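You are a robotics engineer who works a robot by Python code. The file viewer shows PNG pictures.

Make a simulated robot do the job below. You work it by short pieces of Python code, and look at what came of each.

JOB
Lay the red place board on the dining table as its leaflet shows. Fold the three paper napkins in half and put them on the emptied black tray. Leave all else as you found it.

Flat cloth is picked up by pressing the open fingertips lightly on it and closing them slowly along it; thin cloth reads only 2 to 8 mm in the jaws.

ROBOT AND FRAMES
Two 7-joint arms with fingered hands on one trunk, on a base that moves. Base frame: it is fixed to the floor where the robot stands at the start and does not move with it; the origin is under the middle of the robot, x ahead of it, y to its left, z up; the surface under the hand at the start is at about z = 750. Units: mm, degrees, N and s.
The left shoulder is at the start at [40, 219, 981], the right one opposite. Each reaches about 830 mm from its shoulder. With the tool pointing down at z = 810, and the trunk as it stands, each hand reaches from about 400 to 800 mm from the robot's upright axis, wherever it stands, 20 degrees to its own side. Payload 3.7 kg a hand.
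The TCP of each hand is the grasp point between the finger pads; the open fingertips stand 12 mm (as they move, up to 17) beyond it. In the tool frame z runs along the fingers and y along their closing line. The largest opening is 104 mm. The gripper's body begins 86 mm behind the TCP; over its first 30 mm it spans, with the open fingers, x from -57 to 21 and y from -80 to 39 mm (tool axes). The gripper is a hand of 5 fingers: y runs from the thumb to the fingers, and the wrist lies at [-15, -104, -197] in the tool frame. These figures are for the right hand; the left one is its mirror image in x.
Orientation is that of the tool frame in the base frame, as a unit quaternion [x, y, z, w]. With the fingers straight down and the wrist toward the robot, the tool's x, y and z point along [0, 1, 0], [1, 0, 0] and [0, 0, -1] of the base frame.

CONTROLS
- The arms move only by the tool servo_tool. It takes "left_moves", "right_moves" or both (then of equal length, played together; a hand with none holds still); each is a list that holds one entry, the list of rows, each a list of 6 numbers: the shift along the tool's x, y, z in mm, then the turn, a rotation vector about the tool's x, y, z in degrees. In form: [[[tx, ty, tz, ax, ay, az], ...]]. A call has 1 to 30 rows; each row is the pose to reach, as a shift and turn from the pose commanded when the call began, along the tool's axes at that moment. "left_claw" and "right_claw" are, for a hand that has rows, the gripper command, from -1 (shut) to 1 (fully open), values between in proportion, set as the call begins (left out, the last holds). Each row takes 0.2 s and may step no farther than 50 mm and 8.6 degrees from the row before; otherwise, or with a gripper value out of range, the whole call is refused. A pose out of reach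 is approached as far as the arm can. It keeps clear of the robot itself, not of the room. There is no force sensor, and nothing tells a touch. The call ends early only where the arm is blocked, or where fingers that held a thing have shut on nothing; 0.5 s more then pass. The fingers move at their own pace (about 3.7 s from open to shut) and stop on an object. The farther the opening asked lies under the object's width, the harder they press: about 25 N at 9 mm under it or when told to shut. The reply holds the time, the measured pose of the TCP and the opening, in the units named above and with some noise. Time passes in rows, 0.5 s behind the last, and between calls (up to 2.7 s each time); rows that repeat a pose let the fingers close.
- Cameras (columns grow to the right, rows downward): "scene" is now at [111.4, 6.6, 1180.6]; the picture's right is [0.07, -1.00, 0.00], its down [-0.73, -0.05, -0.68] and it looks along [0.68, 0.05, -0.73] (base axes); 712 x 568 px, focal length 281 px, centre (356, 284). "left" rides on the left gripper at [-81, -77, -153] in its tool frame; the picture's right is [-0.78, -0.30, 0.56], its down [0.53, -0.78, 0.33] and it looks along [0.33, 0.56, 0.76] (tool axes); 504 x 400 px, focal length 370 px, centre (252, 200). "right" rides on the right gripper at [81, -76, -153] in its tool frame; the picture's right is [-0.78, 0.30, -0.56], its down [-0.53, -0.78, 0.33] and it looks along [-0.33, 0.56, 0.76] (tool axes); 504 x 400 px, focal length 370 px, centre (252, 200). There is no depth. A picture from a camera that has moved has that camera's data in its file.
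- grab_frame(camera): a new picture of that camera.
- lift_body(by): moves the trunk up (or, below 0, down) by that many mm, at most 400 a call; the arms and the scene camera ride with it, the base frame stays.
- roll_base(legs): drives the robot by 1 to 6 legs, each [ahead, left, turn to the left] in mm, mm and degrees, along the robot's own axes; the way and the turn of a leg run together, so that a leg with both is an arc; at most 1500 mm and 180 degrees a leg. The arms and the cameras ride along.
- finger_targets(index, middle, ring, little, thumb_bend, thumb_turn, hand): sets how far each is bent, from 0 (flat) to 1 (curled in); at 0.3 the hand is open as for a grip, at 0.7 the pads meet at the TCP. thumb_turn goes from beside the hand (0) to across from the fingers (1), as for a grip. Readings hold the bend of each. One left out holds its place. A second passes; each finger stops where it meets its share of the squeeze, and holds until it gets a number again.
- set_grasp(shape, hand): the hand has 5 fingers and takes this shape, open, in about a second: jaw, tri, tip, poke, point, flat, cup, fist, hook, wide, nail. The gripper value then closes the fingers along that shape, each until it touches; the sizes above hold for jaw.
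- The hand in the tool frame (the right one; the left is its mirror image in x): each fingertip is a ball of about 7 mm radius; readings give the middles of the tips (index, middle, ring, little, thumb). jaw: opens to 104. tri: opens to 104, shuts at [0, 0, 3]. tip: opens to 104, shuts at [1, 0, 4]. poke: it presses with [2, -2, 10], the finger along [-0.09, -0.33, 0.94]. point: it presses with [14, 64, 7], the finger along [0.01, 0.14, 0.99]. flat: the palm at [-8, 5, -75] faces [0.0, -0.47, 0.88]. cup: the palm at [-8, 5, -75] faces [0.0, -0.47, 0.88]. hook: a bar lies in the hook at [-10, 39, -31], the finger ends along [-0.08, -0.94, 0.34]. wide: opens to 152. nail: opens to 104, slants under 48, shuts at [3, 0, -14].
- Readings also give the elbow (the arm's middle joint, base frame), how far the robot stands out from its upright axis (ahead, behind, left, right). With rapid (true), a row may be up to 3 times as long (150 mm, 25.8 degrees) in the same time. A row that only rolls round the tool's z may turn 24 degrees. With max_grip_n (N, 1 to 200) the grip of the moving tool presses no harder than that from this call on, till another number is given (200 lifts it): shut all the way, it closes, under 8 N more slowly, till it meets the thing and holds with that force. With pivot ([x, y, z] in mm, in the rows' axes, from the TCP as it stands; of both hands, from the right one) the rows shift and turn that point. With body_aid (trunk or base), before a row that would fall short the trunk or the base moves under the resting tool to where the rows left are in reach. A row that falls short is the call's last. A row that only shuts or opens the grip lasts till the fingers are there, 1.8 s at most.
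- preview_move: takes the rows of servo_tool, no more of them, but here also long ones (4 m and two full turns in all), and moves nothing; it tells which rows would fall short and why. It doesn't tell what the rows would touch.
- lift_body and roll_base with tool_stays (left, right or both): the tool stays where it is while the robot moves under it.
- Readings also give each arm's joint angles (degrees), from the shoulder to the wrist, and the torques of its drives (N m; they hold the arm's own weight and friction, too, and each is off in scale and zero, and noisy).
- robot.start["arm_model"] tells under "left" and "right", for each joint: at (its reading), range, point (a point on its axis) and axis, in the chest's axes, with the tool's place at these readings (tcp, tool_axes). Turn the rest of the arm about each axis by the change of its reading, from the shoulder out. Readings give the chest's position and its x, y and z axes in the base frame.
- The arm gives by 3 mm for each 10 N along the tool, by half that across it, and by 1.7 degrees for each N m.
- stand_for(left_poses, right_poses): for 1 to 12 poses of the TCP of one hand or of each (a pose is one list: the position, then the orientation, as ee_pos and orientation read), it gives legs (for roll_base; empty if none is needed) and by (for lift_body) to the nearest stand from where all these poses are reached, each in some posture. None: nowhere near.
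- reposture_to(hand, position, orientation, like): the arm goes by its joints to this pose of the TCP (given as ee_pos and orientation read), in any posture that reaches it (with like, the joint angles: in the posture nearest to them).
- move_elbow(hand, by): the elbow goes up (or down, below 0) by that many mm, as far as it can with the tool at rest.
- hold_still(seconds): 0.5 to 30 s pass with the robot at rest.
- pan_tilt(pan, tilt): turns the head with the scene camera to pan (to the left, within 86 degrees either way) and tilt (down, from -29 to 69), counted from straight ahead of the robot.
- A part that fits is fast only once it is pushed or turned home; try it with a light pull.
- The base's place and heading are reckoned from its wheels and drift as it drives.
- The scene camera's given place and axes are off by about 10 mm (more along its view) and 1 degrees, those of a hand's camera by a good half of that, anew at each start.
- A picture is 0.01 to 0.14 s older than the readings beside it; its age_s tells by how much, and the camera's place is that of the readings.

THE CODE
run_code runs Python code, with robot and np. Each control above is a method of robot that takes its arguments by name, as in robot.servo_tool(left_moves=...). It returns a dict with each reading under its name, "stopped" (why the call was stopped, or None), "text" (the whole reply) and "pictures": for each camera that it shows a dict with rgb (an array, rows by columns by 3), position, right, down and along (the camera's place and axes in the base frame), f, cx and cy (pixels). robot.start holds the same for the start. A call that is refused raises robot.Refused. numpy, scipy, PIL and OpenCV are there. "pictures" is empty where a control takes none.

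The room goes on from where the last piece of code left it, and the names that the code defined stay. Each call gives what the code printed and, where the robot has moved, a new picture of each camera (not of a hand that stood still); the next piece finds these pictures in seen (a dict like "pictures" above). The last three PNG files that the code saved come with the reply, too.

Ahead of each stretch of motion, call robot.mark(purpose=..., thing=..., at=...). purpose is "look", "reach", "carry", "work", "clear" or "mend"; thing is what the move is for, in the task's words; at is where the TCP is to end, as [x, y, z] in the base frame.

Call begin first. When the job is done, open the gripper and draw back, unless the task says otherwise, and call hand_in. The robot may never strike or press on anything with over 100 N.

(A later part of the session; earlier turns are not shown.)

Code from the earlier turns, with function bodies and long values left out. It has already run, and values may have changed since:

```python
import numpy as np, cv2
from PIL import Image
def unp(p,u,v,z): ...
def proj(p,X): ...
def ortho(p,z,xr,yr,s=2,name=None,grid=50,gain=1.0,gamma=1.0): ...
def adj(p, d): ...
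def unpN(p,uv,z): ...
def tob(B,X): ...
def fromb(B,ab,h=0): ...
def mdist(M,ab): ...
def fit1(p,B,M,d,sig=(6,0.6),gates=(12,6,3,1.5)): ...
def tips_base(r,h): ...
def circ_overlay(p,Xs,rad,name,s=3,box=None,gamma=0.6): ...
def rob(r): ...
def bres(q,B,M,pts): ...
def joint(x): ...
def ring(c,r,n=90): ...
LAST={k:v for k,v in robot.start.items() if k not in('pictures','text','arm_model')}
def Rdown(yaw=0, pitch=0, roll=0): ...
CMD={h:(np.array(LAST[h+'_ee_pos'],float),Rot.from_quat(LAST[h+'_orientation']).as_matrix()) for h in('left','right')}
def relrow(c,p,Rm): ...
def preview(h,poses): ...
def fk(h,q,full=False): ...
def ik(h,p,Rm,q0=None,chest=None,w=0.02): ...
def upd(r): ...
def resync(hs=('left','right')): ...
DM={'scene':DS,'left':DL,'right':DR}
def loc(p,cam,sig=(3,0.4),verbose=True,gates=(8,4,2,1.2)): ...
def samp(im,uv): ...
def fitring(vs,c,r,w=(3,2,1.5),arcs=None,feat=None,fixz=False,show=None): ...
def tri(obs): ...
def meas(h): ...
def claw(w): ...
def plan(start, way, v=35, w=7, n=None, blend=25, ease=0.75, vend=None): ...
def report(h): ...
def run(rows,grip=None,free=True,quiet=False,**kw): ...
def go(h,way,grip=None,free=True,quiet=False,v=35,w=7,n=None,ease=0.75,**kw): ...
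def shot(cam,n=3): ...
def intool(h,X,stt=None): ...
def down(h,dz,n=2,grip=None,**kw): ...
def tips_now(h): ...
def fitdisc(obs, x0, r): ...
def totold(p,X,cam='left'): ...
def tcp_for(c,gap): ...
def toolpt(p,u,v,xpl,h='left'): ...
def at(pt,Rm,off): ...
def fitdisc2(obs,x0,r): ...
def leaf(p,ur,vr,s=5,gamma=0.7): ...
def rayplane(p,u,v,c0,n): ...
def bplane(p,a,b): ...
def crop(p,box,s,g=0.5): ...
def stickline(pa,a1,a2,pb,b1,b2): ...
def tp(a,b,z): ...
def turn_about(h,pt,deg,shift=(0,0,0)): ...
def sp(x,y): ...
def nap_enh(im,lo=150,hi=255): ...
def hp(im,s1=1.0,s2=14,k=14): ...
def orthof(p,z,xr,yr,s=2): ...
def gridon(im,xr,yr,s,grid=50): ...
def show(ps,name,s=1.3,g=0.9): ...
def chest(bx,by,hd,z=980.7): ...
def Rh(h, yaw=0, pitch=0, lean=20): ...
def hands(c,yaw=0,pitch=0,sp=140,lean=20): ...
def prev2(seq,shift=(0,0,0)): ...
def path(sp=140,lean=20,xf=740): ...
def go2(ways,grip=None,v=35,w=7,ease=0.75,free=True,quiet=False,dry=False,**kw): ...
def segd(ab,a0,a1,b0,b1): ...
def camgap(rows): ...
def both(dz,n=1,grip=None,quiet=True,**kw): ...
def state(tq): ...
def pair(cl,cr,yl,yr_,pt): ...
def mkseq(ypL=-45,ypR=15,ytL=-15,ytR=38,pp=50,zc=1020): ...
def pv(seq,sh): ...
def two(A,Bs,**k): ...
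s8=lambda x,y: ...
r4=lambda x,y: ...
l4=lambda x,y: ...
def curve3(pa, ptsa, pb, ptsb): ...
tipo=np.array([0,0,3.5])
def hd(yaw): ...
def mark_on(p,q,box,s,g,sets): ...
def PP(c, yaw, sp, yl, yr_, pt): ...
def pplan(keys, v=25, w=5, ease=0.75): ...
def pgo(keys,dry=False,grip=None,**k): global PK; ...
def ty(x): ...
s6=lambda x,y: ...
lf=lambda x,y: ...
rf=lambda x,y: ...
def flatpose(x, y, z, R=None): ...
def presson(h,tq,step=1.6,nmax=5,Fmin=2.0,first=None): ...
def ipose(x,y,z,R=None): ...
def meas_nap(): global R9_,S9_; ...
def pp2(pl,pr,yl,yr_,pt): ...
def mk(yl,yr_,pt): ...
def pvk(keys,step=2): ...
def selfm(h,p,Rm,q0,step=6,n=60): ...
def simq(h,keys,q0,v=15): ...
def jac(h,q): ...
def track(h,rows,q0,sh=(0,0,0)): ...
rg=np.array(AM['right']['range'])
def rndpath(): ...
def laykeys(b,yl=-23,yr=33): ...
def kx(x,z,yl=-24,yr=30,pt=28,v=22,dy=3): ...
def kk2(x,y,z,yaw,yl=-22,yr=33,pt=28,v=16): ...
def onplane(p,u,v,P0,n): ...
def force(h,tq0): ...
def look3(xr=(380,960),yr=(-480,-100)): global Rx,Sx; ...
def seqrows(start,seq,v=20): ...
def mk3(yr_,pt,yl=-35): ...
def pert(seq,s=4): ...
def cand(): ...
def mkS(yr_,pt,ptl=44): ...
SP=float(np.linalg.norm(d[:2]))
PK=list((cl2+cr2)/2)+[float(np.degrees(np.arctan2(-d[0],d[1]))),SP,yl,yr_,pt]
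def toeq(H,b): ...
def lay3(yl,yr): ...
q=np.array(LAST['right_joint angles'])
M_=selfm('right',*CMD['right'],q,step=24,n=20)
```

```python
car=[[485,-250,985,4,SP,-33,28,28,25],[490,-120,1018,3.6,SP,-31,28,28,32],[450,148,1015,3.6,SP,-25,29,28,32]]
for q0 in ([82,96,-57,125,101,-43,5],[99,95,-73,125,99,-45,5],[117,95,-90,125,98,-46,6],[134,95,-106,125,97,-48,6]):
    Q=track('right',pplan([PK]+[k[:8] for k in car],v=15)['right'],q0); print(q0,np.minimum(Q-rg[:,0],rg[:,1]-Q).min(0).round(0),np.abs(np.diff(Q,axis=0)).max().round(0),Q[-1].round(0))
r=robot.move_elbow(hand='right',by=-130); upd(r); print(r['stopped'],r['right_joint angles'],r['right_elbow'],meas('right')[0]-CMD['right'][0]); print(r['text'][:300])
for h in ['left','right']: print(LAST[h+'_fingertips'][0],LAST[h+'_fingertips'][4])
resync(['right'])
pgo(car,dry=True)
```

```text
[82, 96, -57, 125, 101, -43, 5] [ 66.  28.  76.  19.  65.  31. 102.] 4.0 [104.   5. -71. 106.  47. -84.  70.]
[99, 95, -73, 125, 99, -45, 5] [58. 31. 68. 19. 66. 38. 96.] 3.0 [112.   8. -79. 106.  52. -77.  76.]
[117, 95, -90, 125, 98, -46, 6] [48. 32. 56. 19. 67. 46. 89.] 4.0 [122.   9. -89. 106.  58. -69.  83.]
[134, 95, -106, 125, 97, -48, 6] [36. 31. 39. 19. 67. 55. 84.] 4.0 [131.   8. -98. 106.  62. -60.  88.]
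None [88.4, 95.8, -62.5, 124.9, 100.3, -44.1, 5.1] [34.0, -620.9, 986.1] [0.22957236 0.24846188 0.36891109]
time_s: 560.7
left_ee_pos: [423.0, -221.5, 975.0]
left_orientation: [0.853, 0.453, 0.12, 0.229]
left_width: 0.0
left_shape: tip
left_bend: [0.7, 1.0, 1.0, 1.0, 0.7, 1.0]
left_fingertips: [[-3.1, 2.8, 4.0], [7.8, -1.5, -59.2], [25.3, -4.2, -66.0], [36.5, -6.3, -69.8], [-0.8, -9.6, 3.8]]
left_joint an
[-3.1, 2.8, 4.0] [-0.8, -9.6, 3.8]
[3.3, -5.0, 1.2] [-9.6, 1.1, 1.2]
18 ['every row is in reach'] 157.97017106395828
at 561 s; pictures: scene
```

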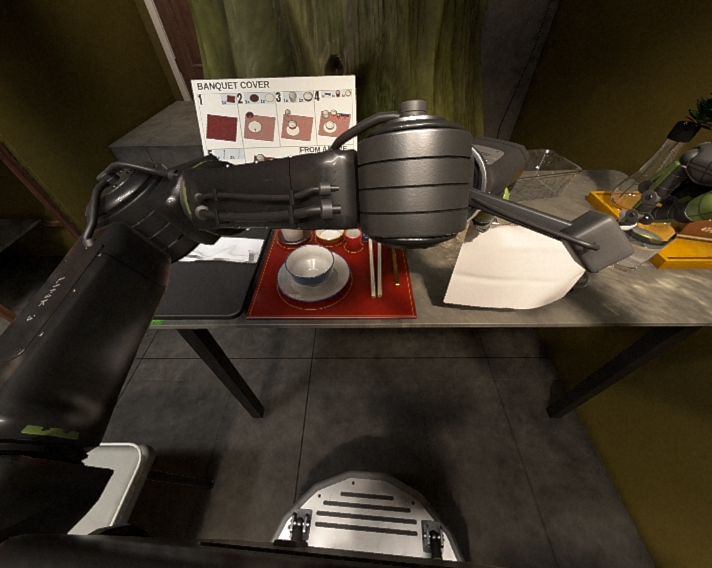

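```python
robot.mark(purpose='carry',thing='third paper napkin',at=[450,300,1015])
r=pgo(car)
for h in ['left','right']: print(LAST[h+'_fingertips'][0],LAST[h+'_fingertips'][4])
if not r['stopped'] and LAST['right_joint angles'][1]<60:
    b=LAST['robot x, y, heading']
    r=robot.roll_base(legs=[[5-b[0],68-b[1],-b[2]]]); upd(r); resync(); print(r['stopped'],LAST['robot x, y, heading'])
    pL=CMD['left'][0]+CMD['left'][1]@tipo; pR=CMD['right'][0]+CMD['right'][1]@tipo; d=pL-pR
    PK=list((pL+pR)/2)+[float(np.degrees(np.arctan2(-d[0],d[1]))),SP,-25,29,28]; print(PK,np.linalg.norm(d))
    p=shot('scene',5); pl=loc(p,'scene',sig=(4,0.4),gates=(10,5,2,1.2)); pa=adj(p,DM['scene']); print(totold(p,[430,300,756],'scene')-[430,300,756])
    ps={c:adj(shot(c,2),DM[c]) for c in ['left','right']}
    Image.fromarray(crop(pa,(130,120,360,350),5,0.9)).save('a.png')
```

```text
left pos [ 444.   236.6 1017.4] err [ 0.9  1.8 -0.7] [-0.1  0.  -0.2] w 0.0 bend [0.7, 1.0, 1.0, 1.0, 0.7, 1.0]
   q [78.7, 89.7, -42.9, 118.7, 99.1, -56.5, 9.4] tq [6.74, 3.0, 5.17, -2.77, -0.53, 1.0, 0.08]
right pos [ 454.2   64.2 1018.5] err [0.2 3.1 0.4] [-0.1 -0.   0. ] w 0.0 bend [0.72, 1.0, 1.0, 1.0, 0.7, 1.0]
   q [106.7, 6.4, -73.2, 105.7, 49.4, -82.2, 72.1] tq [12.38, 1.55, 5.96, -1.57, -1.11, 0.05, -0.14]
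[-3.1, 2.8, 4.0] [-0.8, -9.6, 3.8]
[3.3, -5.0, 1.2] [-9.6, 1.1, 1.2]
None [5.7, 65.5, 0.3]
[np.float64(443.61536687177613), np.float64(303.3541597275024), np.float64(1014.7120482413852), 3.8350274107716906, 172.4739110706312, -25, 29, 28] 171.08362952656222
scene 262 0.32 [ 3.15 -1.06 -0.78 -0.17  0.13  0.09]
[ 0.11901602  4.33440371 -0.17165718]
at 567 s; pictures: scene, right, left, a.png
```

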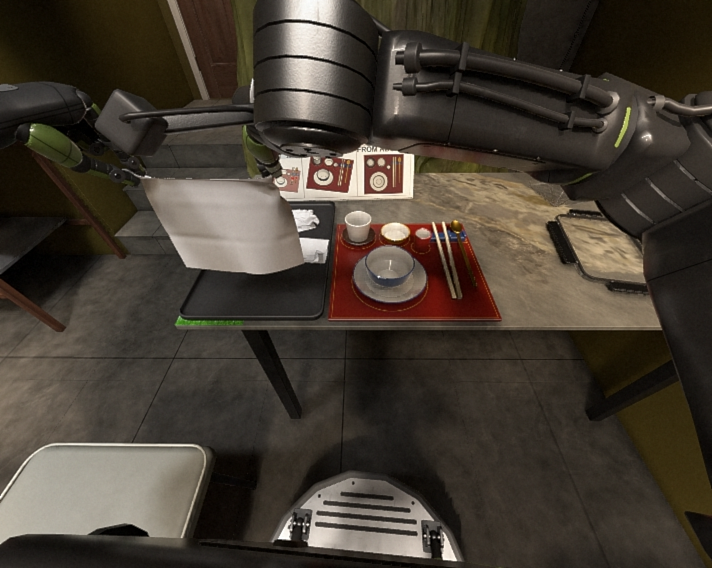

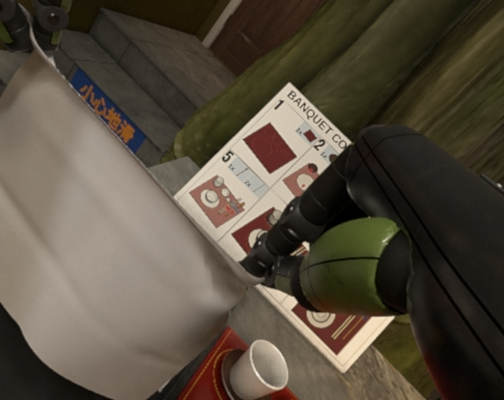

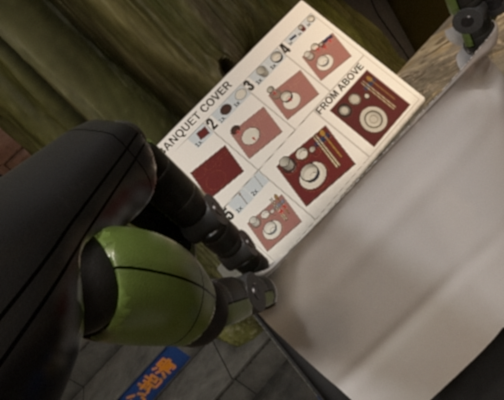

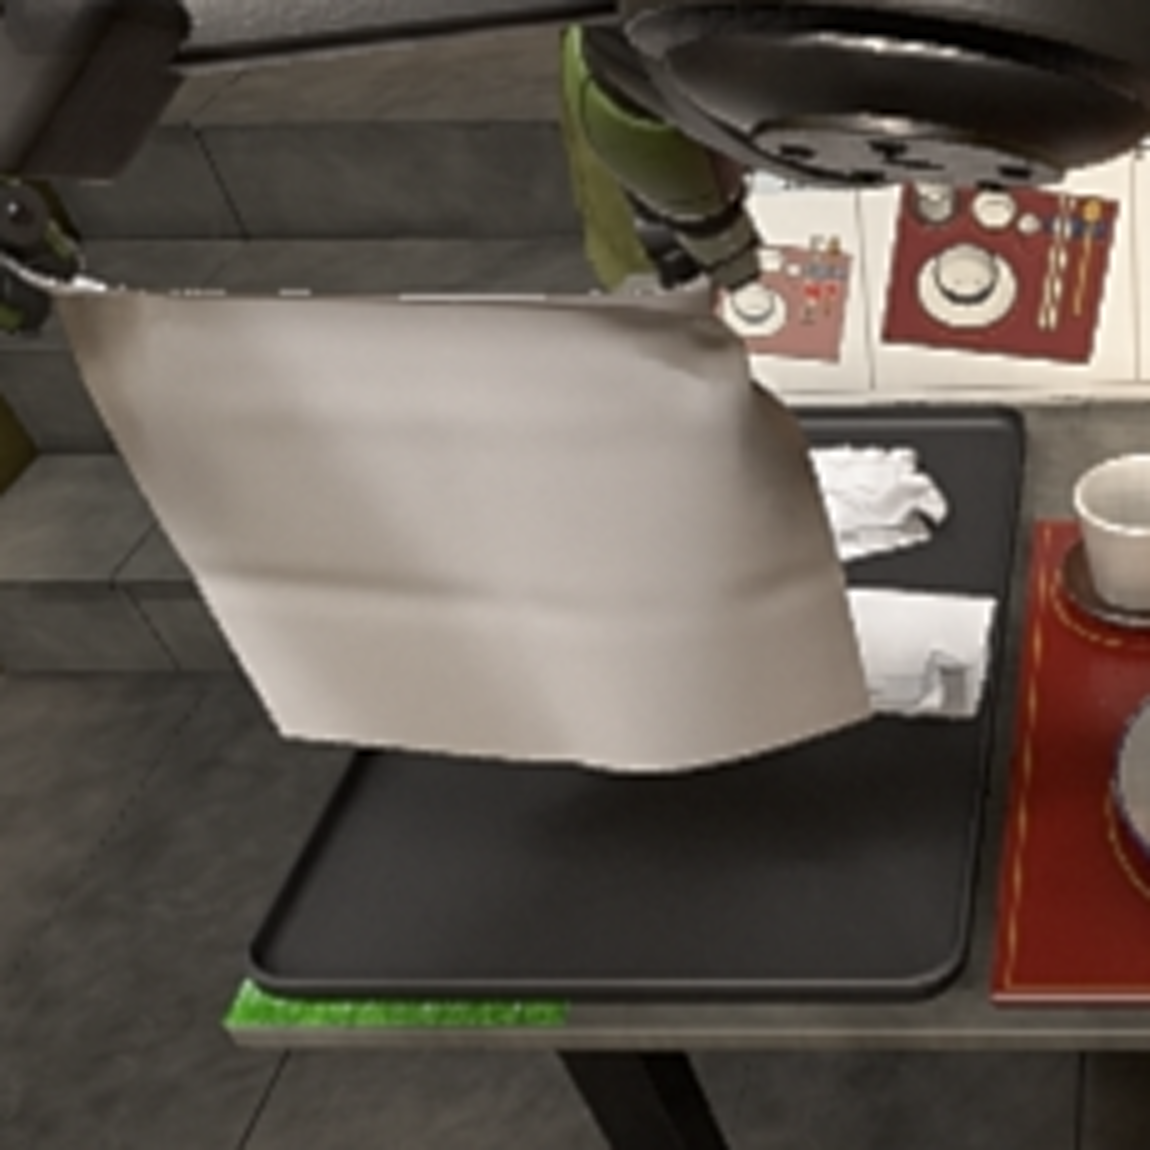

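```python
for z in (820,830,840,850,860): print(z,[unp(pa,u,v,z).round(0) for u,v in [(186.5,267.3),(230,272),(260,274.3),(304.4,263)]], proj(ps['right'],unp(pa,260,274.3,z)).round(0),proj(ps['right'],unp(pa,304.4,263,z)).round(0),proj(ps['left'],unp(pa,230,272,z)).round(0))
Image.fromarray(np.hstack([crop(ps['left'],(254,200,504,400),3.5,0.8),crop(ps['right'],(0,200,250,400),3.5,0.8)])).save('a.png')
```

```text
820 [array([460., 423., 820.]), array([454., 337., 820.]), array([452., 280., 820.]), array([488., 205., 820.])] [ 39. 348.] [132. 394.] [454. 364.]
830 [array([451., 414., 830.]), array([445., 329., 830.]), array([443., 274., 830.]), array([478., 201., 830.])] [ 37. 355.] [132. 401.] [467. 359.]
840 [array([441., 404., 840.]), array([435., 322., 840.]), array([433., 268., 840.]), array([467., 197., 840.])] [ 35. 363.] [132. 409.] [480. 354.]
850 [array([431., 394., 850.]), array([425., 315., 850.]), array([424., 262., 850.]), array([457., 194., 850.])] [ 33. 371.] [132. 418.] [495. 347.]
860 [array([421., 384., 860.]), array([416., 307., 860.]), array([414., 256., 860.]), array([446., 190., 860.])] [ 30. 381.] [132. 428.] [511. 340.]
at 567 s; pictures: a.png
```

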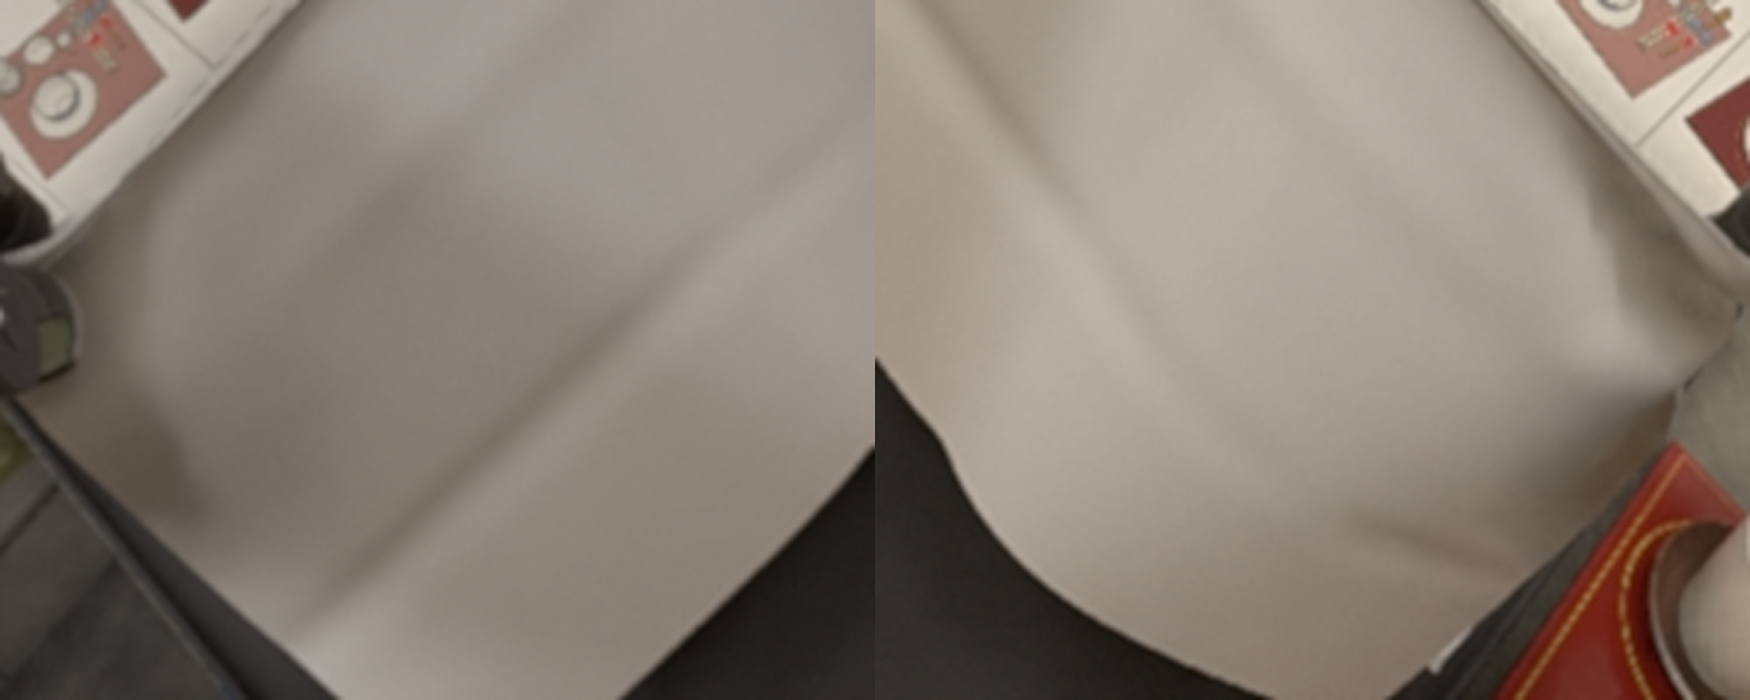

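```python
k1=[kx(416,962,v=26,dy=6,yl=-25),kx(428,936,v=18,dy=6,yl=-25),kx(480,905,dy=6),kx(540,850,dy=6)]
pgo(k1,dry=True)
for h in ['left','right']:
    Q=track(h,pplan([PK]+k1)[h],LAST[h+'_joint angles']); print(np.minimum(Q-rg[:,0],rg[:,1]-Q).min(0).round(0))
robot.mark(purpose='work',thing='fold third paper napkin on the black tray',at=[540,306,850])
r=pgo(k1)
for h in ['left','right']: print(LAST[h+'_fingertips'][0],LAST[h+'_fingertips'][4])
p=shot('scene',5); pa=adj(p,DM['scene'])
Image.fromarray(np.hstack([crop(pa,(170,200,350,330),5,1.2),cv2.resize(ortho(pa,756,(370,690),(130,470),2,gamma=1.0),(690,650))])).save('a.png')
```

```text
12 ['every row is in reach'] 157.96486300462828
[ 92.  46.  87.  16.  64.  60. 162.]
[ 64.  30.  58.  28. 116.  31.  92.]
left pos [533.7 392.  852.7] err [ 0.6 -0.7 -0.4] [-0.2  0.1 -0.1] w 0.0 bend [0.7, 1.0, 1.0, 1.0, 0.7, 1.0]
   q [63.6, 81.5, -60.2, 110.3, 81.9, -29.9, 6.5] tq [9.57, 6.81, 6.88, -0.69, -0.55, 0.91, 0.13]
right pos [544.1 220.  852.5] err [ 0.1  0.9 -0.6] [-0.1 -0.1 -0. ] w 0.0 bend [0.72, 1.0, 1.0, 1.0, 0.7, 1.0]
   q [89.4, 8.5, -88.8, 96.5, 28.7, -62.1, 74.3] tq [14.76, -0.6, 6.32, -0.54, -0.96, -0.1, -0.09]
[-3.1, 2.8, 4.0] [-0.8, -9.6, 3.8]
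[3.3, -5.0, 1.2] [-9.6, 1.1, 1.2]
at 570 s; pictures: scene, right, left, a.png
```

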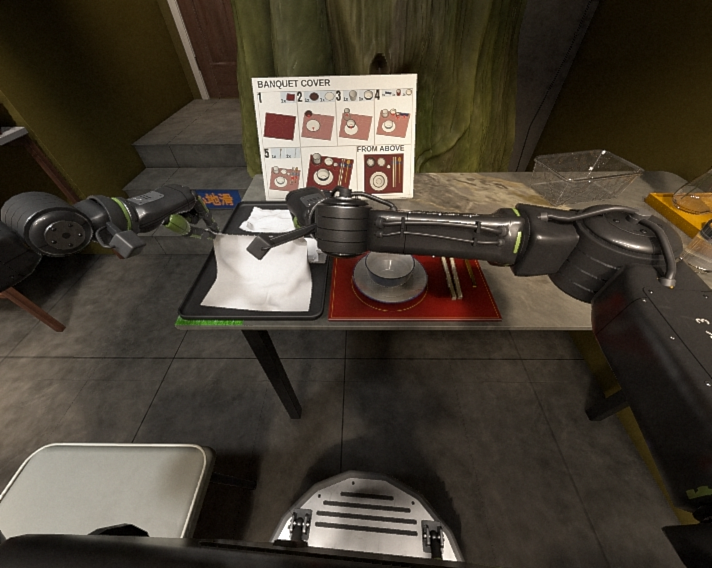

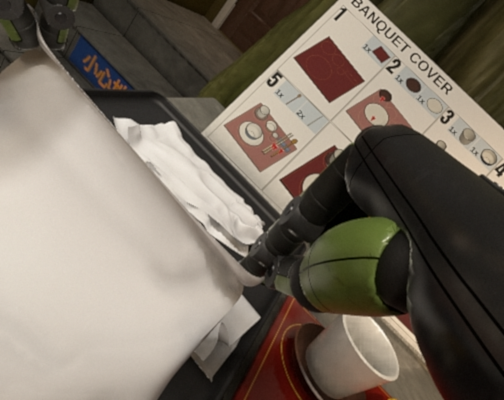

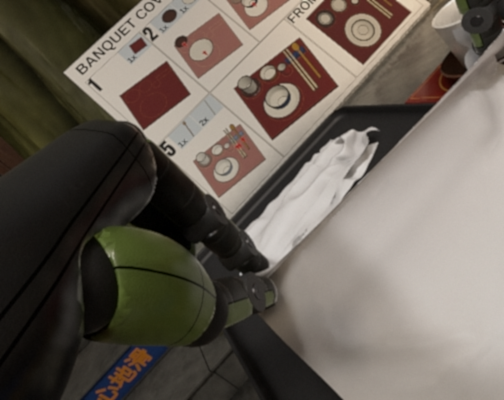

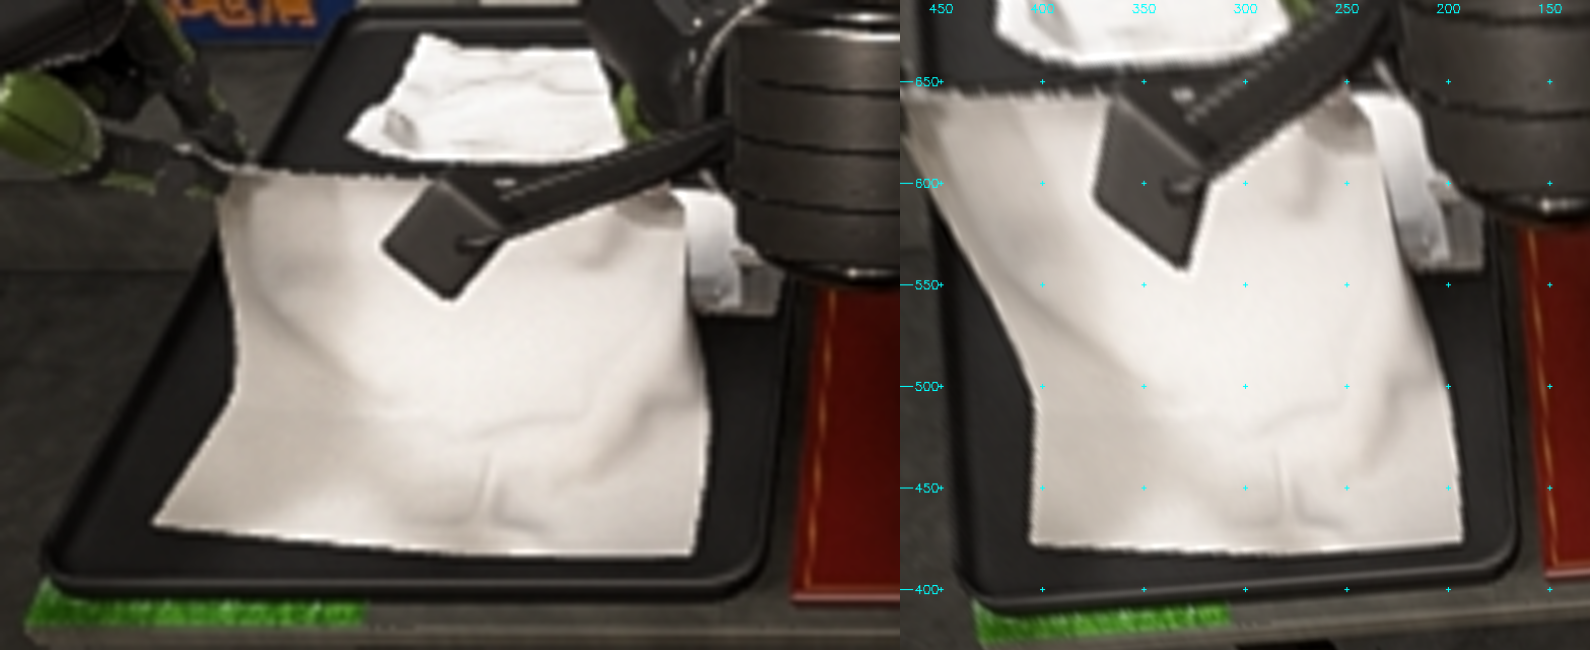

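```python
k2=[kk2(525,304,828,3,yl=-25,yr=31),kk2(490,302.5,810,2,yl=-26,yr=31),kk2(448,301,791,1.2,yl=-27,yr=30)]
pgo(k2,dry=True)
robot.mark(purpose='work',thing='fold third paper napkin on the black tray',at=[448,301,791])
r=pgo(k2)
def lookf(name=None):
    global pa,ps
    p=shot('scene',8); pa=adj(p,DM['scene']); ps={c:adj(shot(c,3),DM[c]) for c in ['left','right']}; ps['scene']=pa
    Image.fromarray(np.hstack([crop(pa,(175,225,335,325),6.3,1.3),cv2.resize(ortho(pa,756,(370,690),(130,470),2,gamma=1.0),(670,630))])).save('a.png')
    Image.fromarray(np.hstack([crop(ps[c],(0,0,504,400),1.8,0.8) for c in ['left','right']])).save('b.png')
lookf()
```

```text
9 ['every row is in reach'] 159.05747886305969
left pos [444.5 388.3 794. ] err [-0.2  0.3 -0.1] [-0.2  0.1 -0. ] w 0.0 bend [0.7, 1.0, 1.0, 1.0, 0.7, 1.0]
   q [53.2, 97.1, -67.8, 124.5, 78.6, -10.8, 7.3] tq [6.36, 7.57, 6.42, -1.5, -0.17, 0.8, 0.04]
right pos [447.7 214.7 794.2] err [-0.7  0.7  0.1] [ 0.1 -0.1  0.2] w 0.0 bend [0.72, 1.0, 1.0, 1.0, 0.7, 1.0]
   q [81.5, 8.7, -93.5, 114.2, 15.7, -76.8, 84.8] tq [12.63, -1.19, 6.01, 0.8, -0.87, -0.43, -0.17]
at 572 s; pictures: scene, right, left, a.png, b.png
```

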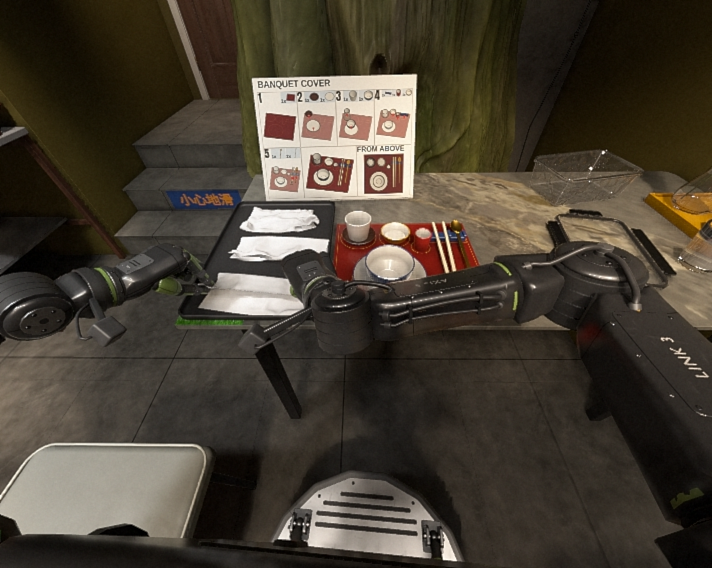

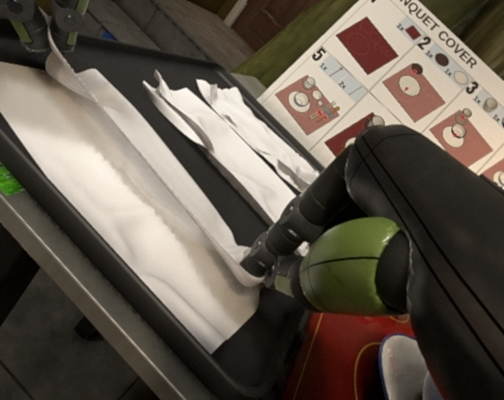

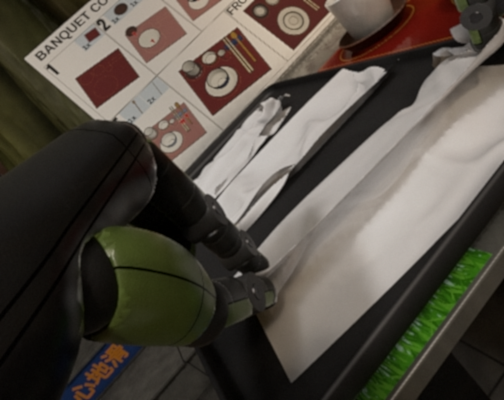

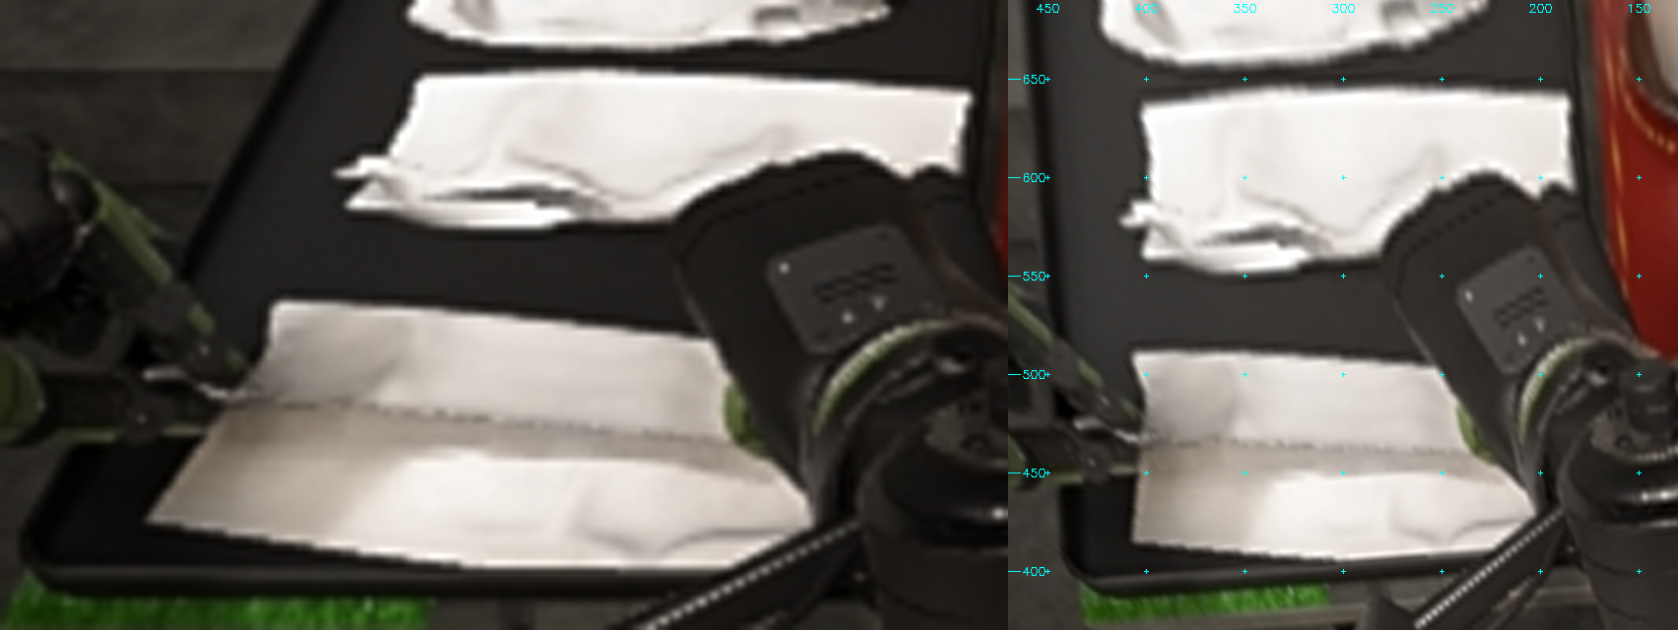

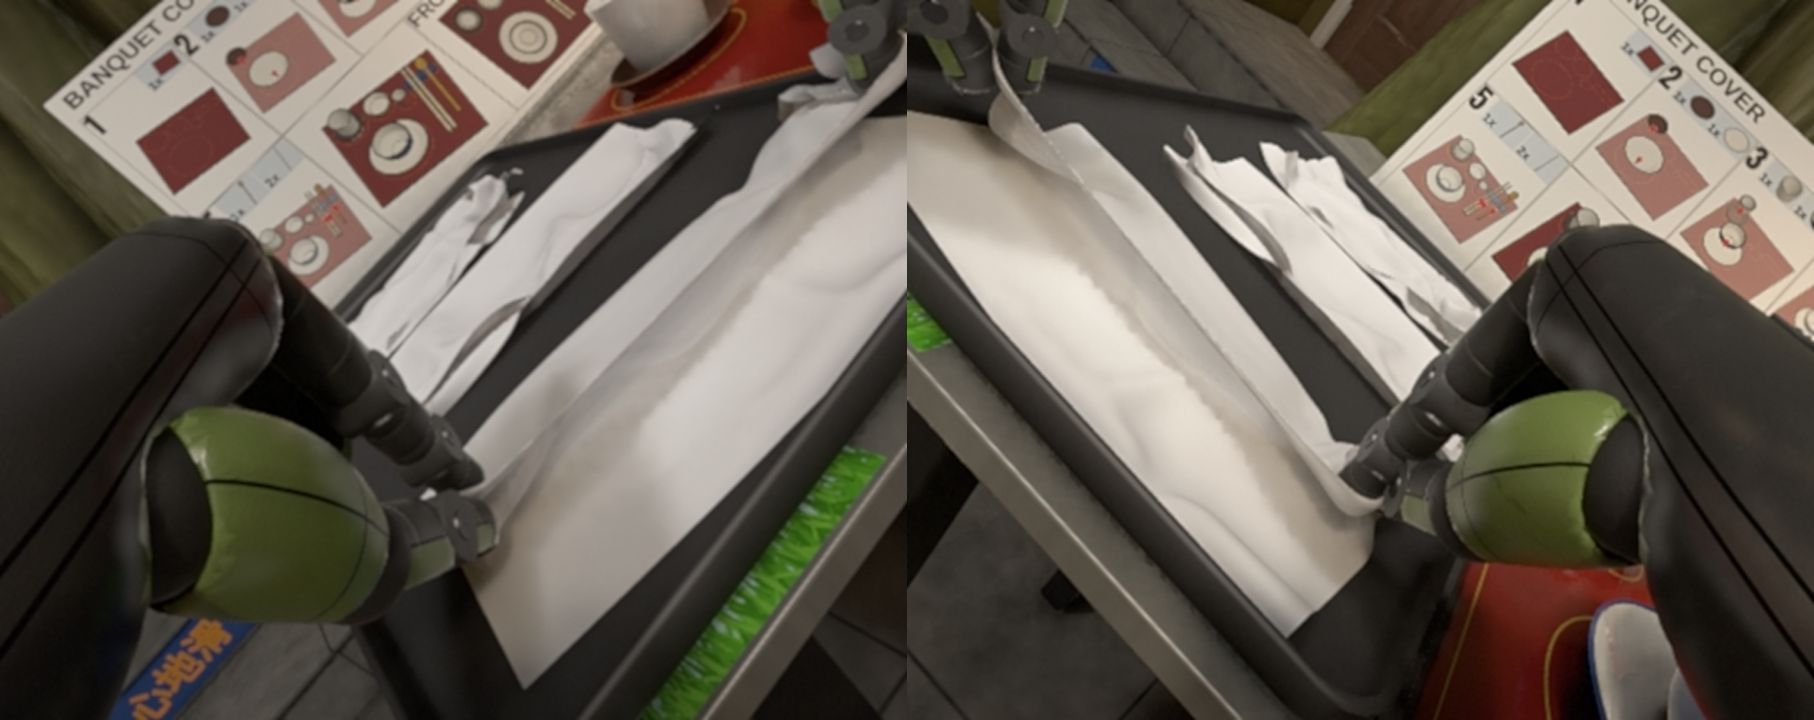

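```python
k3=[kk2(428,301,793,0.5,yl=-27,yr=30,v=8),kk2(430,301,779,0.5,yl=-27,yr=30,v=8)]
pgo(k3,dry=True)
robot.mark(purpose='work',thing='fold third paper napkin on the black tray',at=[430,301,779])
r=pgo(k3); lookf()
```

```text
6 ['every row is in reach'] 167.14110780817265
left pos [427.1 388.6 782. ] err [-0.7  0.6 -0.1] [-0.2  0.1 -0. ] w 0.0 bend [0.7, 1.0, 1.0, 1.0, 0.7, 1.0]
   q [53.6, 99.6, -72.2, 126.7, 71.8, -7.2, 12.5] tq [6.67, 7.59, 5.72, -1.07, -0.36, 0.89, 0.1]
right pos [428.8 214.2 782. ] err [-0.5  0.3 -0.1] [0.  0.  0.3] w 0.0 bend [0.72, 1.0, 1.0, 1.0, 0.7, 1.0]
   q [80.3, 7.9, -95.4, 116.7, 13.4, -79.8, 87.1] tq [12.4, -0.51, 5.82, 1.11, -0.96, -0.32, -0.09]
at 574 s; pictures: scene, right, left, a.png, b.png
```

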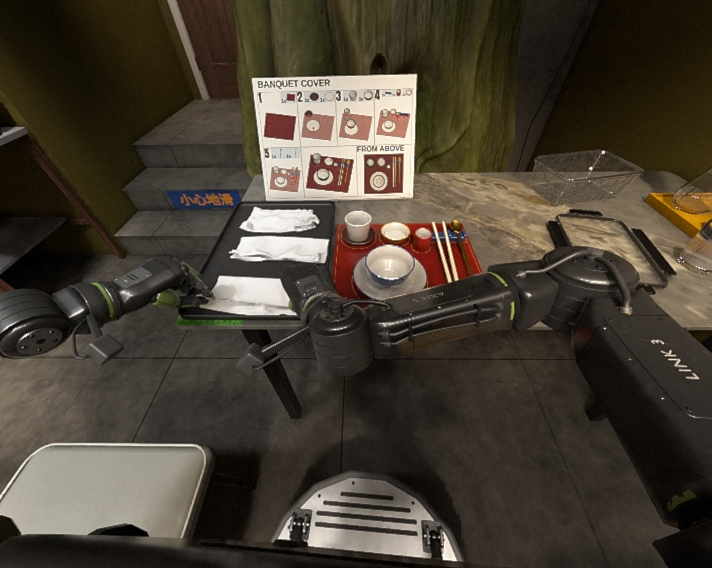

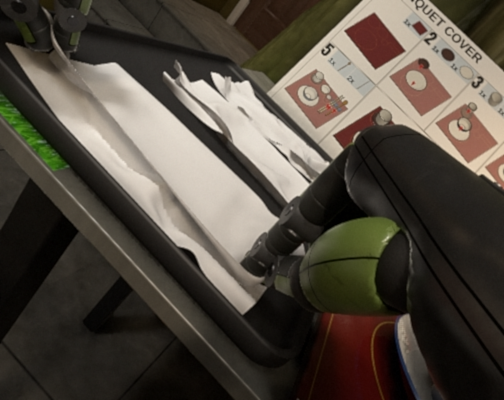

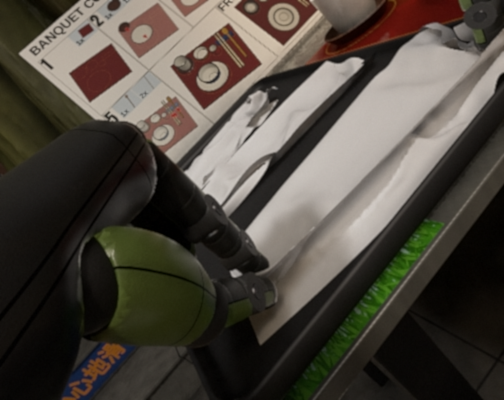

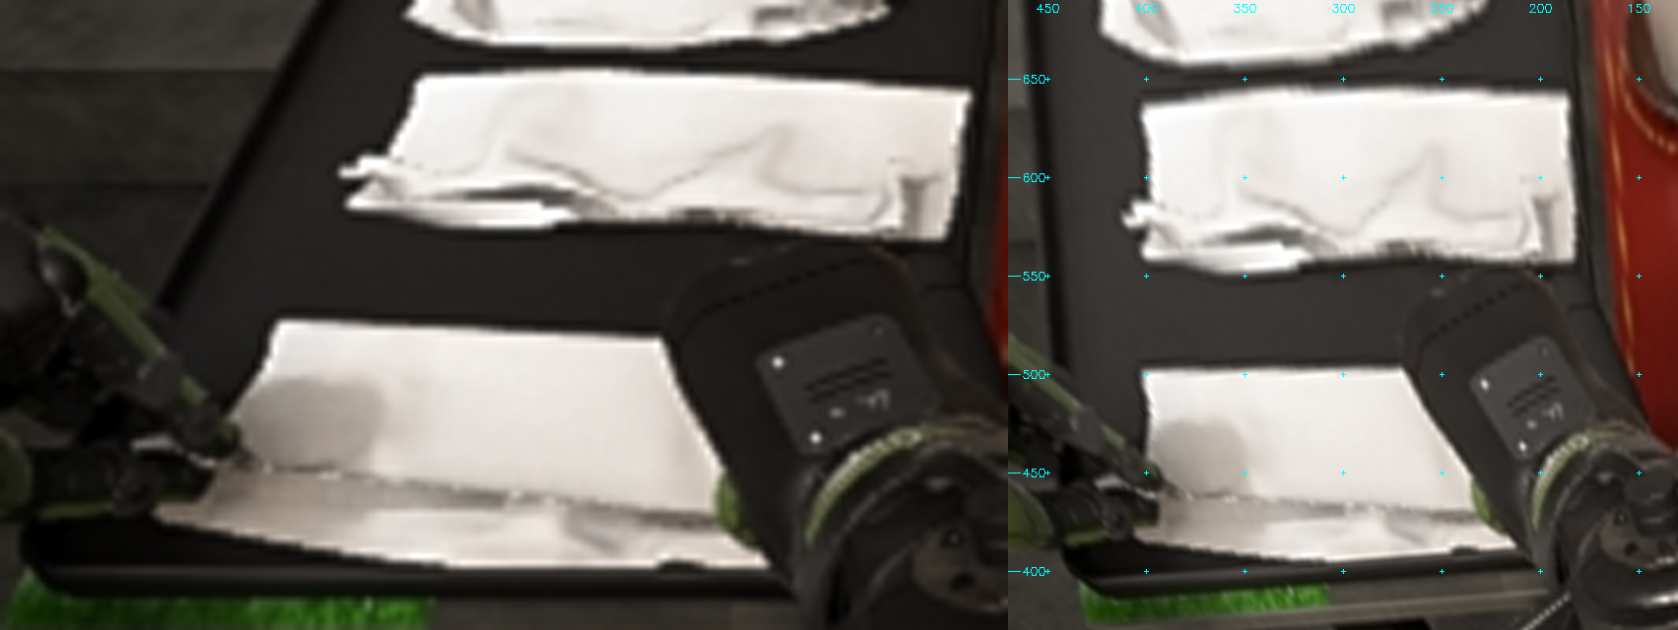

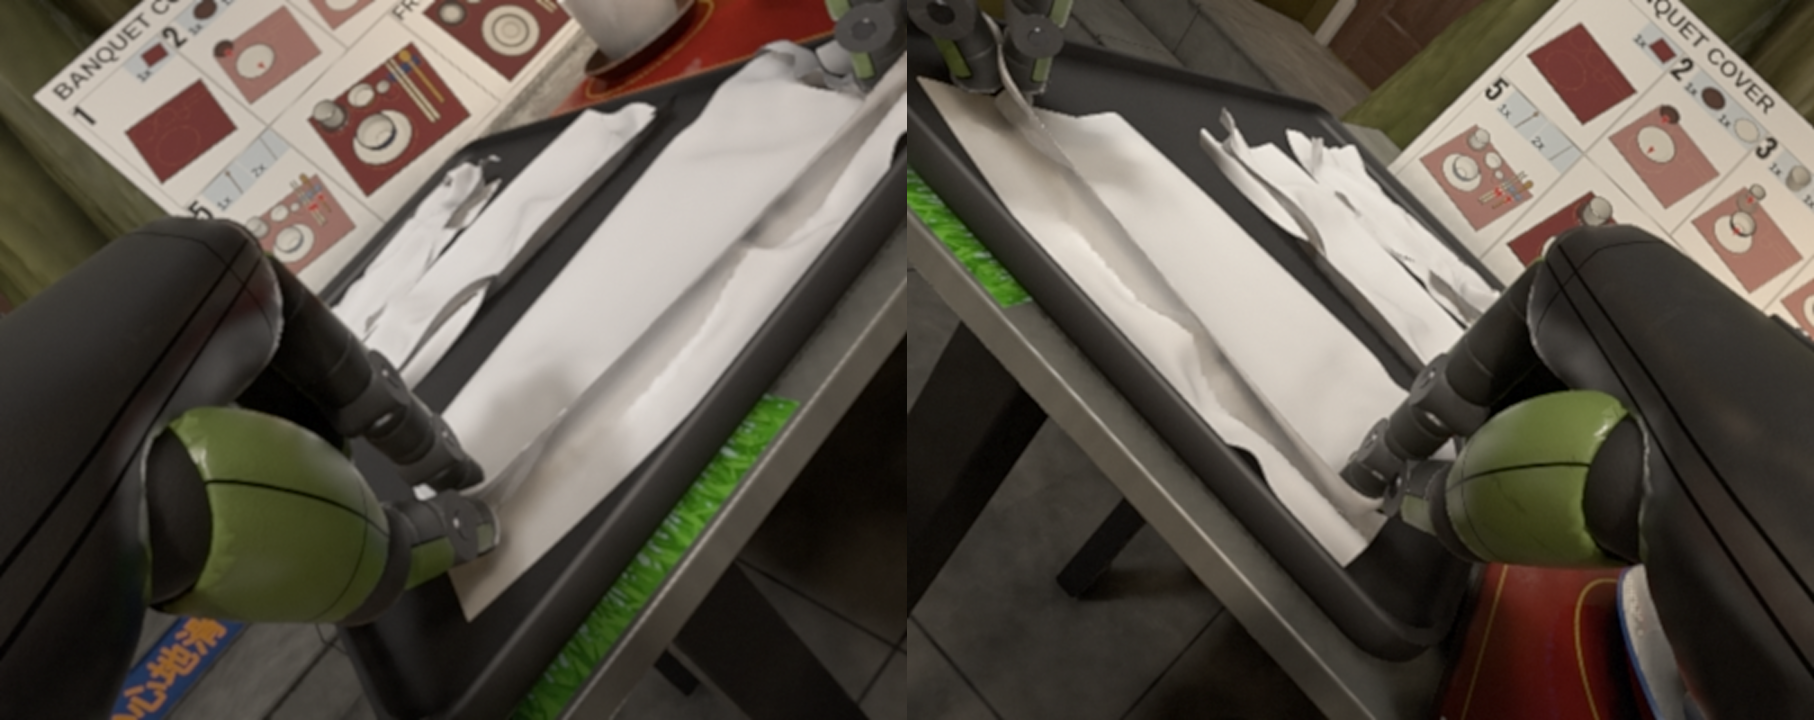

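```python
print(curve3(pa,[(230.6,300.9),(250,303),(270.2,305.2)],ps['right'],[(85,88),(135,145.5),(190.6,217.8),(240,272)]))
print(curve3(pa,[(230.6,300.9),(250,303),(270.2,305.2)],ps['left'],[(290,255),(345,196),(420,124),(460,82)]))
print('lowL',unp(ps['left'],260.5,345,757).round(0),'lowR',unp(ps['right'],243,314,758).round(0), 'mid',unp(ps['right'],130,192,758).round(0))
Image.fromarray(np.hstack([crop(ps['left'],(370,0,504,130),6,1.0),crop(ps['right'],(170,200,304,330),6,1.0)])).save('a.png')
```

```text
[[417.7 335.  779.8   0.1]
 [413.6 295.9 782.2   0.2]
 [413.2 258.4 780.    0. ]]
[[419.1 336.2 778.    0.1]
 [417.5 298.7 777.2   0. ]
 [415.3 259.7 777.2   0.1]]
lowL [416. 408. 757.] lowR [423. 199. 758.] mid [418. 286. 758.]
at 574 s; pictures: a.png
```

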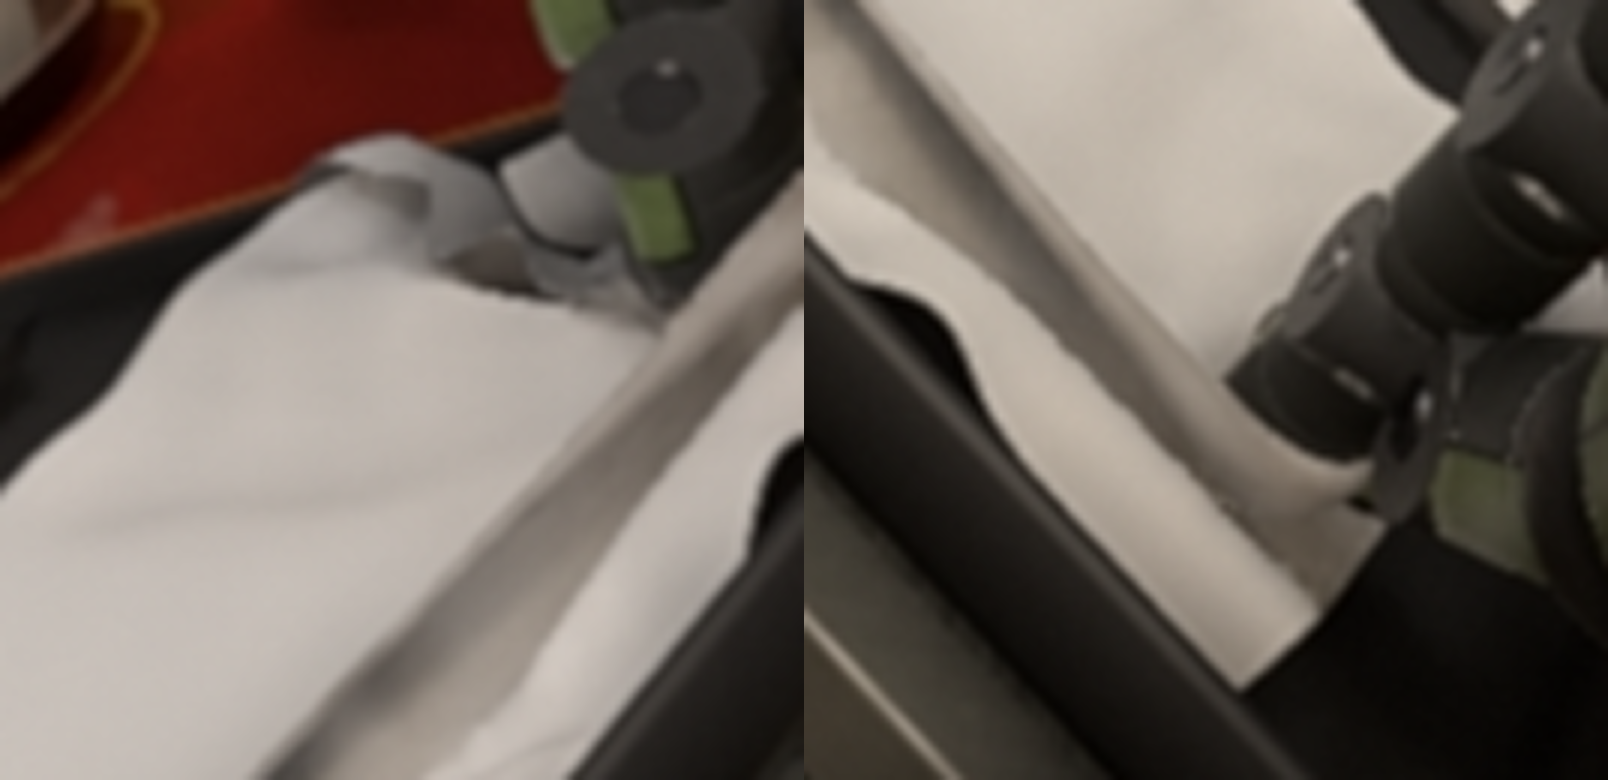

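```python
robot.mark(purpose='clear',thing='third paper napkin',at=[408,301,835])
rows={}
for h in ['left','right']:
    p0,R0_=CMD[h]; z=R0_[:,2]; up=np.array([1.5,0,4])
    rows[h]=[(p0+up*0.5,R0_),(p0+up,R0_),(p0+up-1*z,R0_),(p0+up-5*z,R0_),(p0+up-12*z,R0_),(p0+up-22*z,R0_),(p0+up-35*z,R0_),(p0+up-47*z,R0_),(p0+up-54*z,R0_)]
r=run(rows,{'left':claw(22),'right':claw(24)},free=False,max_grip_n=200); lookf()
```

```text
left pos [406.4 397.5 834.8] err [-0.3 -2.   1. ] [-0.2  0.1 -0. ] w 25.4 bend [0.61, 0.93, 0.95, 0.96, 0.61, 1.0]
   q [56.0, 107.5, -66.2, 130.2, 104.0, -12.3, -13.1] tq [4.39, 6.01, 5.32, -1.55, 0.09, 1.14, 0.12]
right pos [408.1 199.9 834.3] err [-0.8 -1.4  0.5] [-0.1 -0.   0.2] w 23.0 bend [0.59, 0.93, 0.95, 0.96, 0.61, 1.0]
   q [85.1, 9.2, -89.6, 123.6, 20.9, -85.8, 85.5] tq [12.12, -1.19, 6.02, 0.34, -1.02, 0.09, -0.04]
at 577 s; pictures: scene, right, left, a.png, b.png
```

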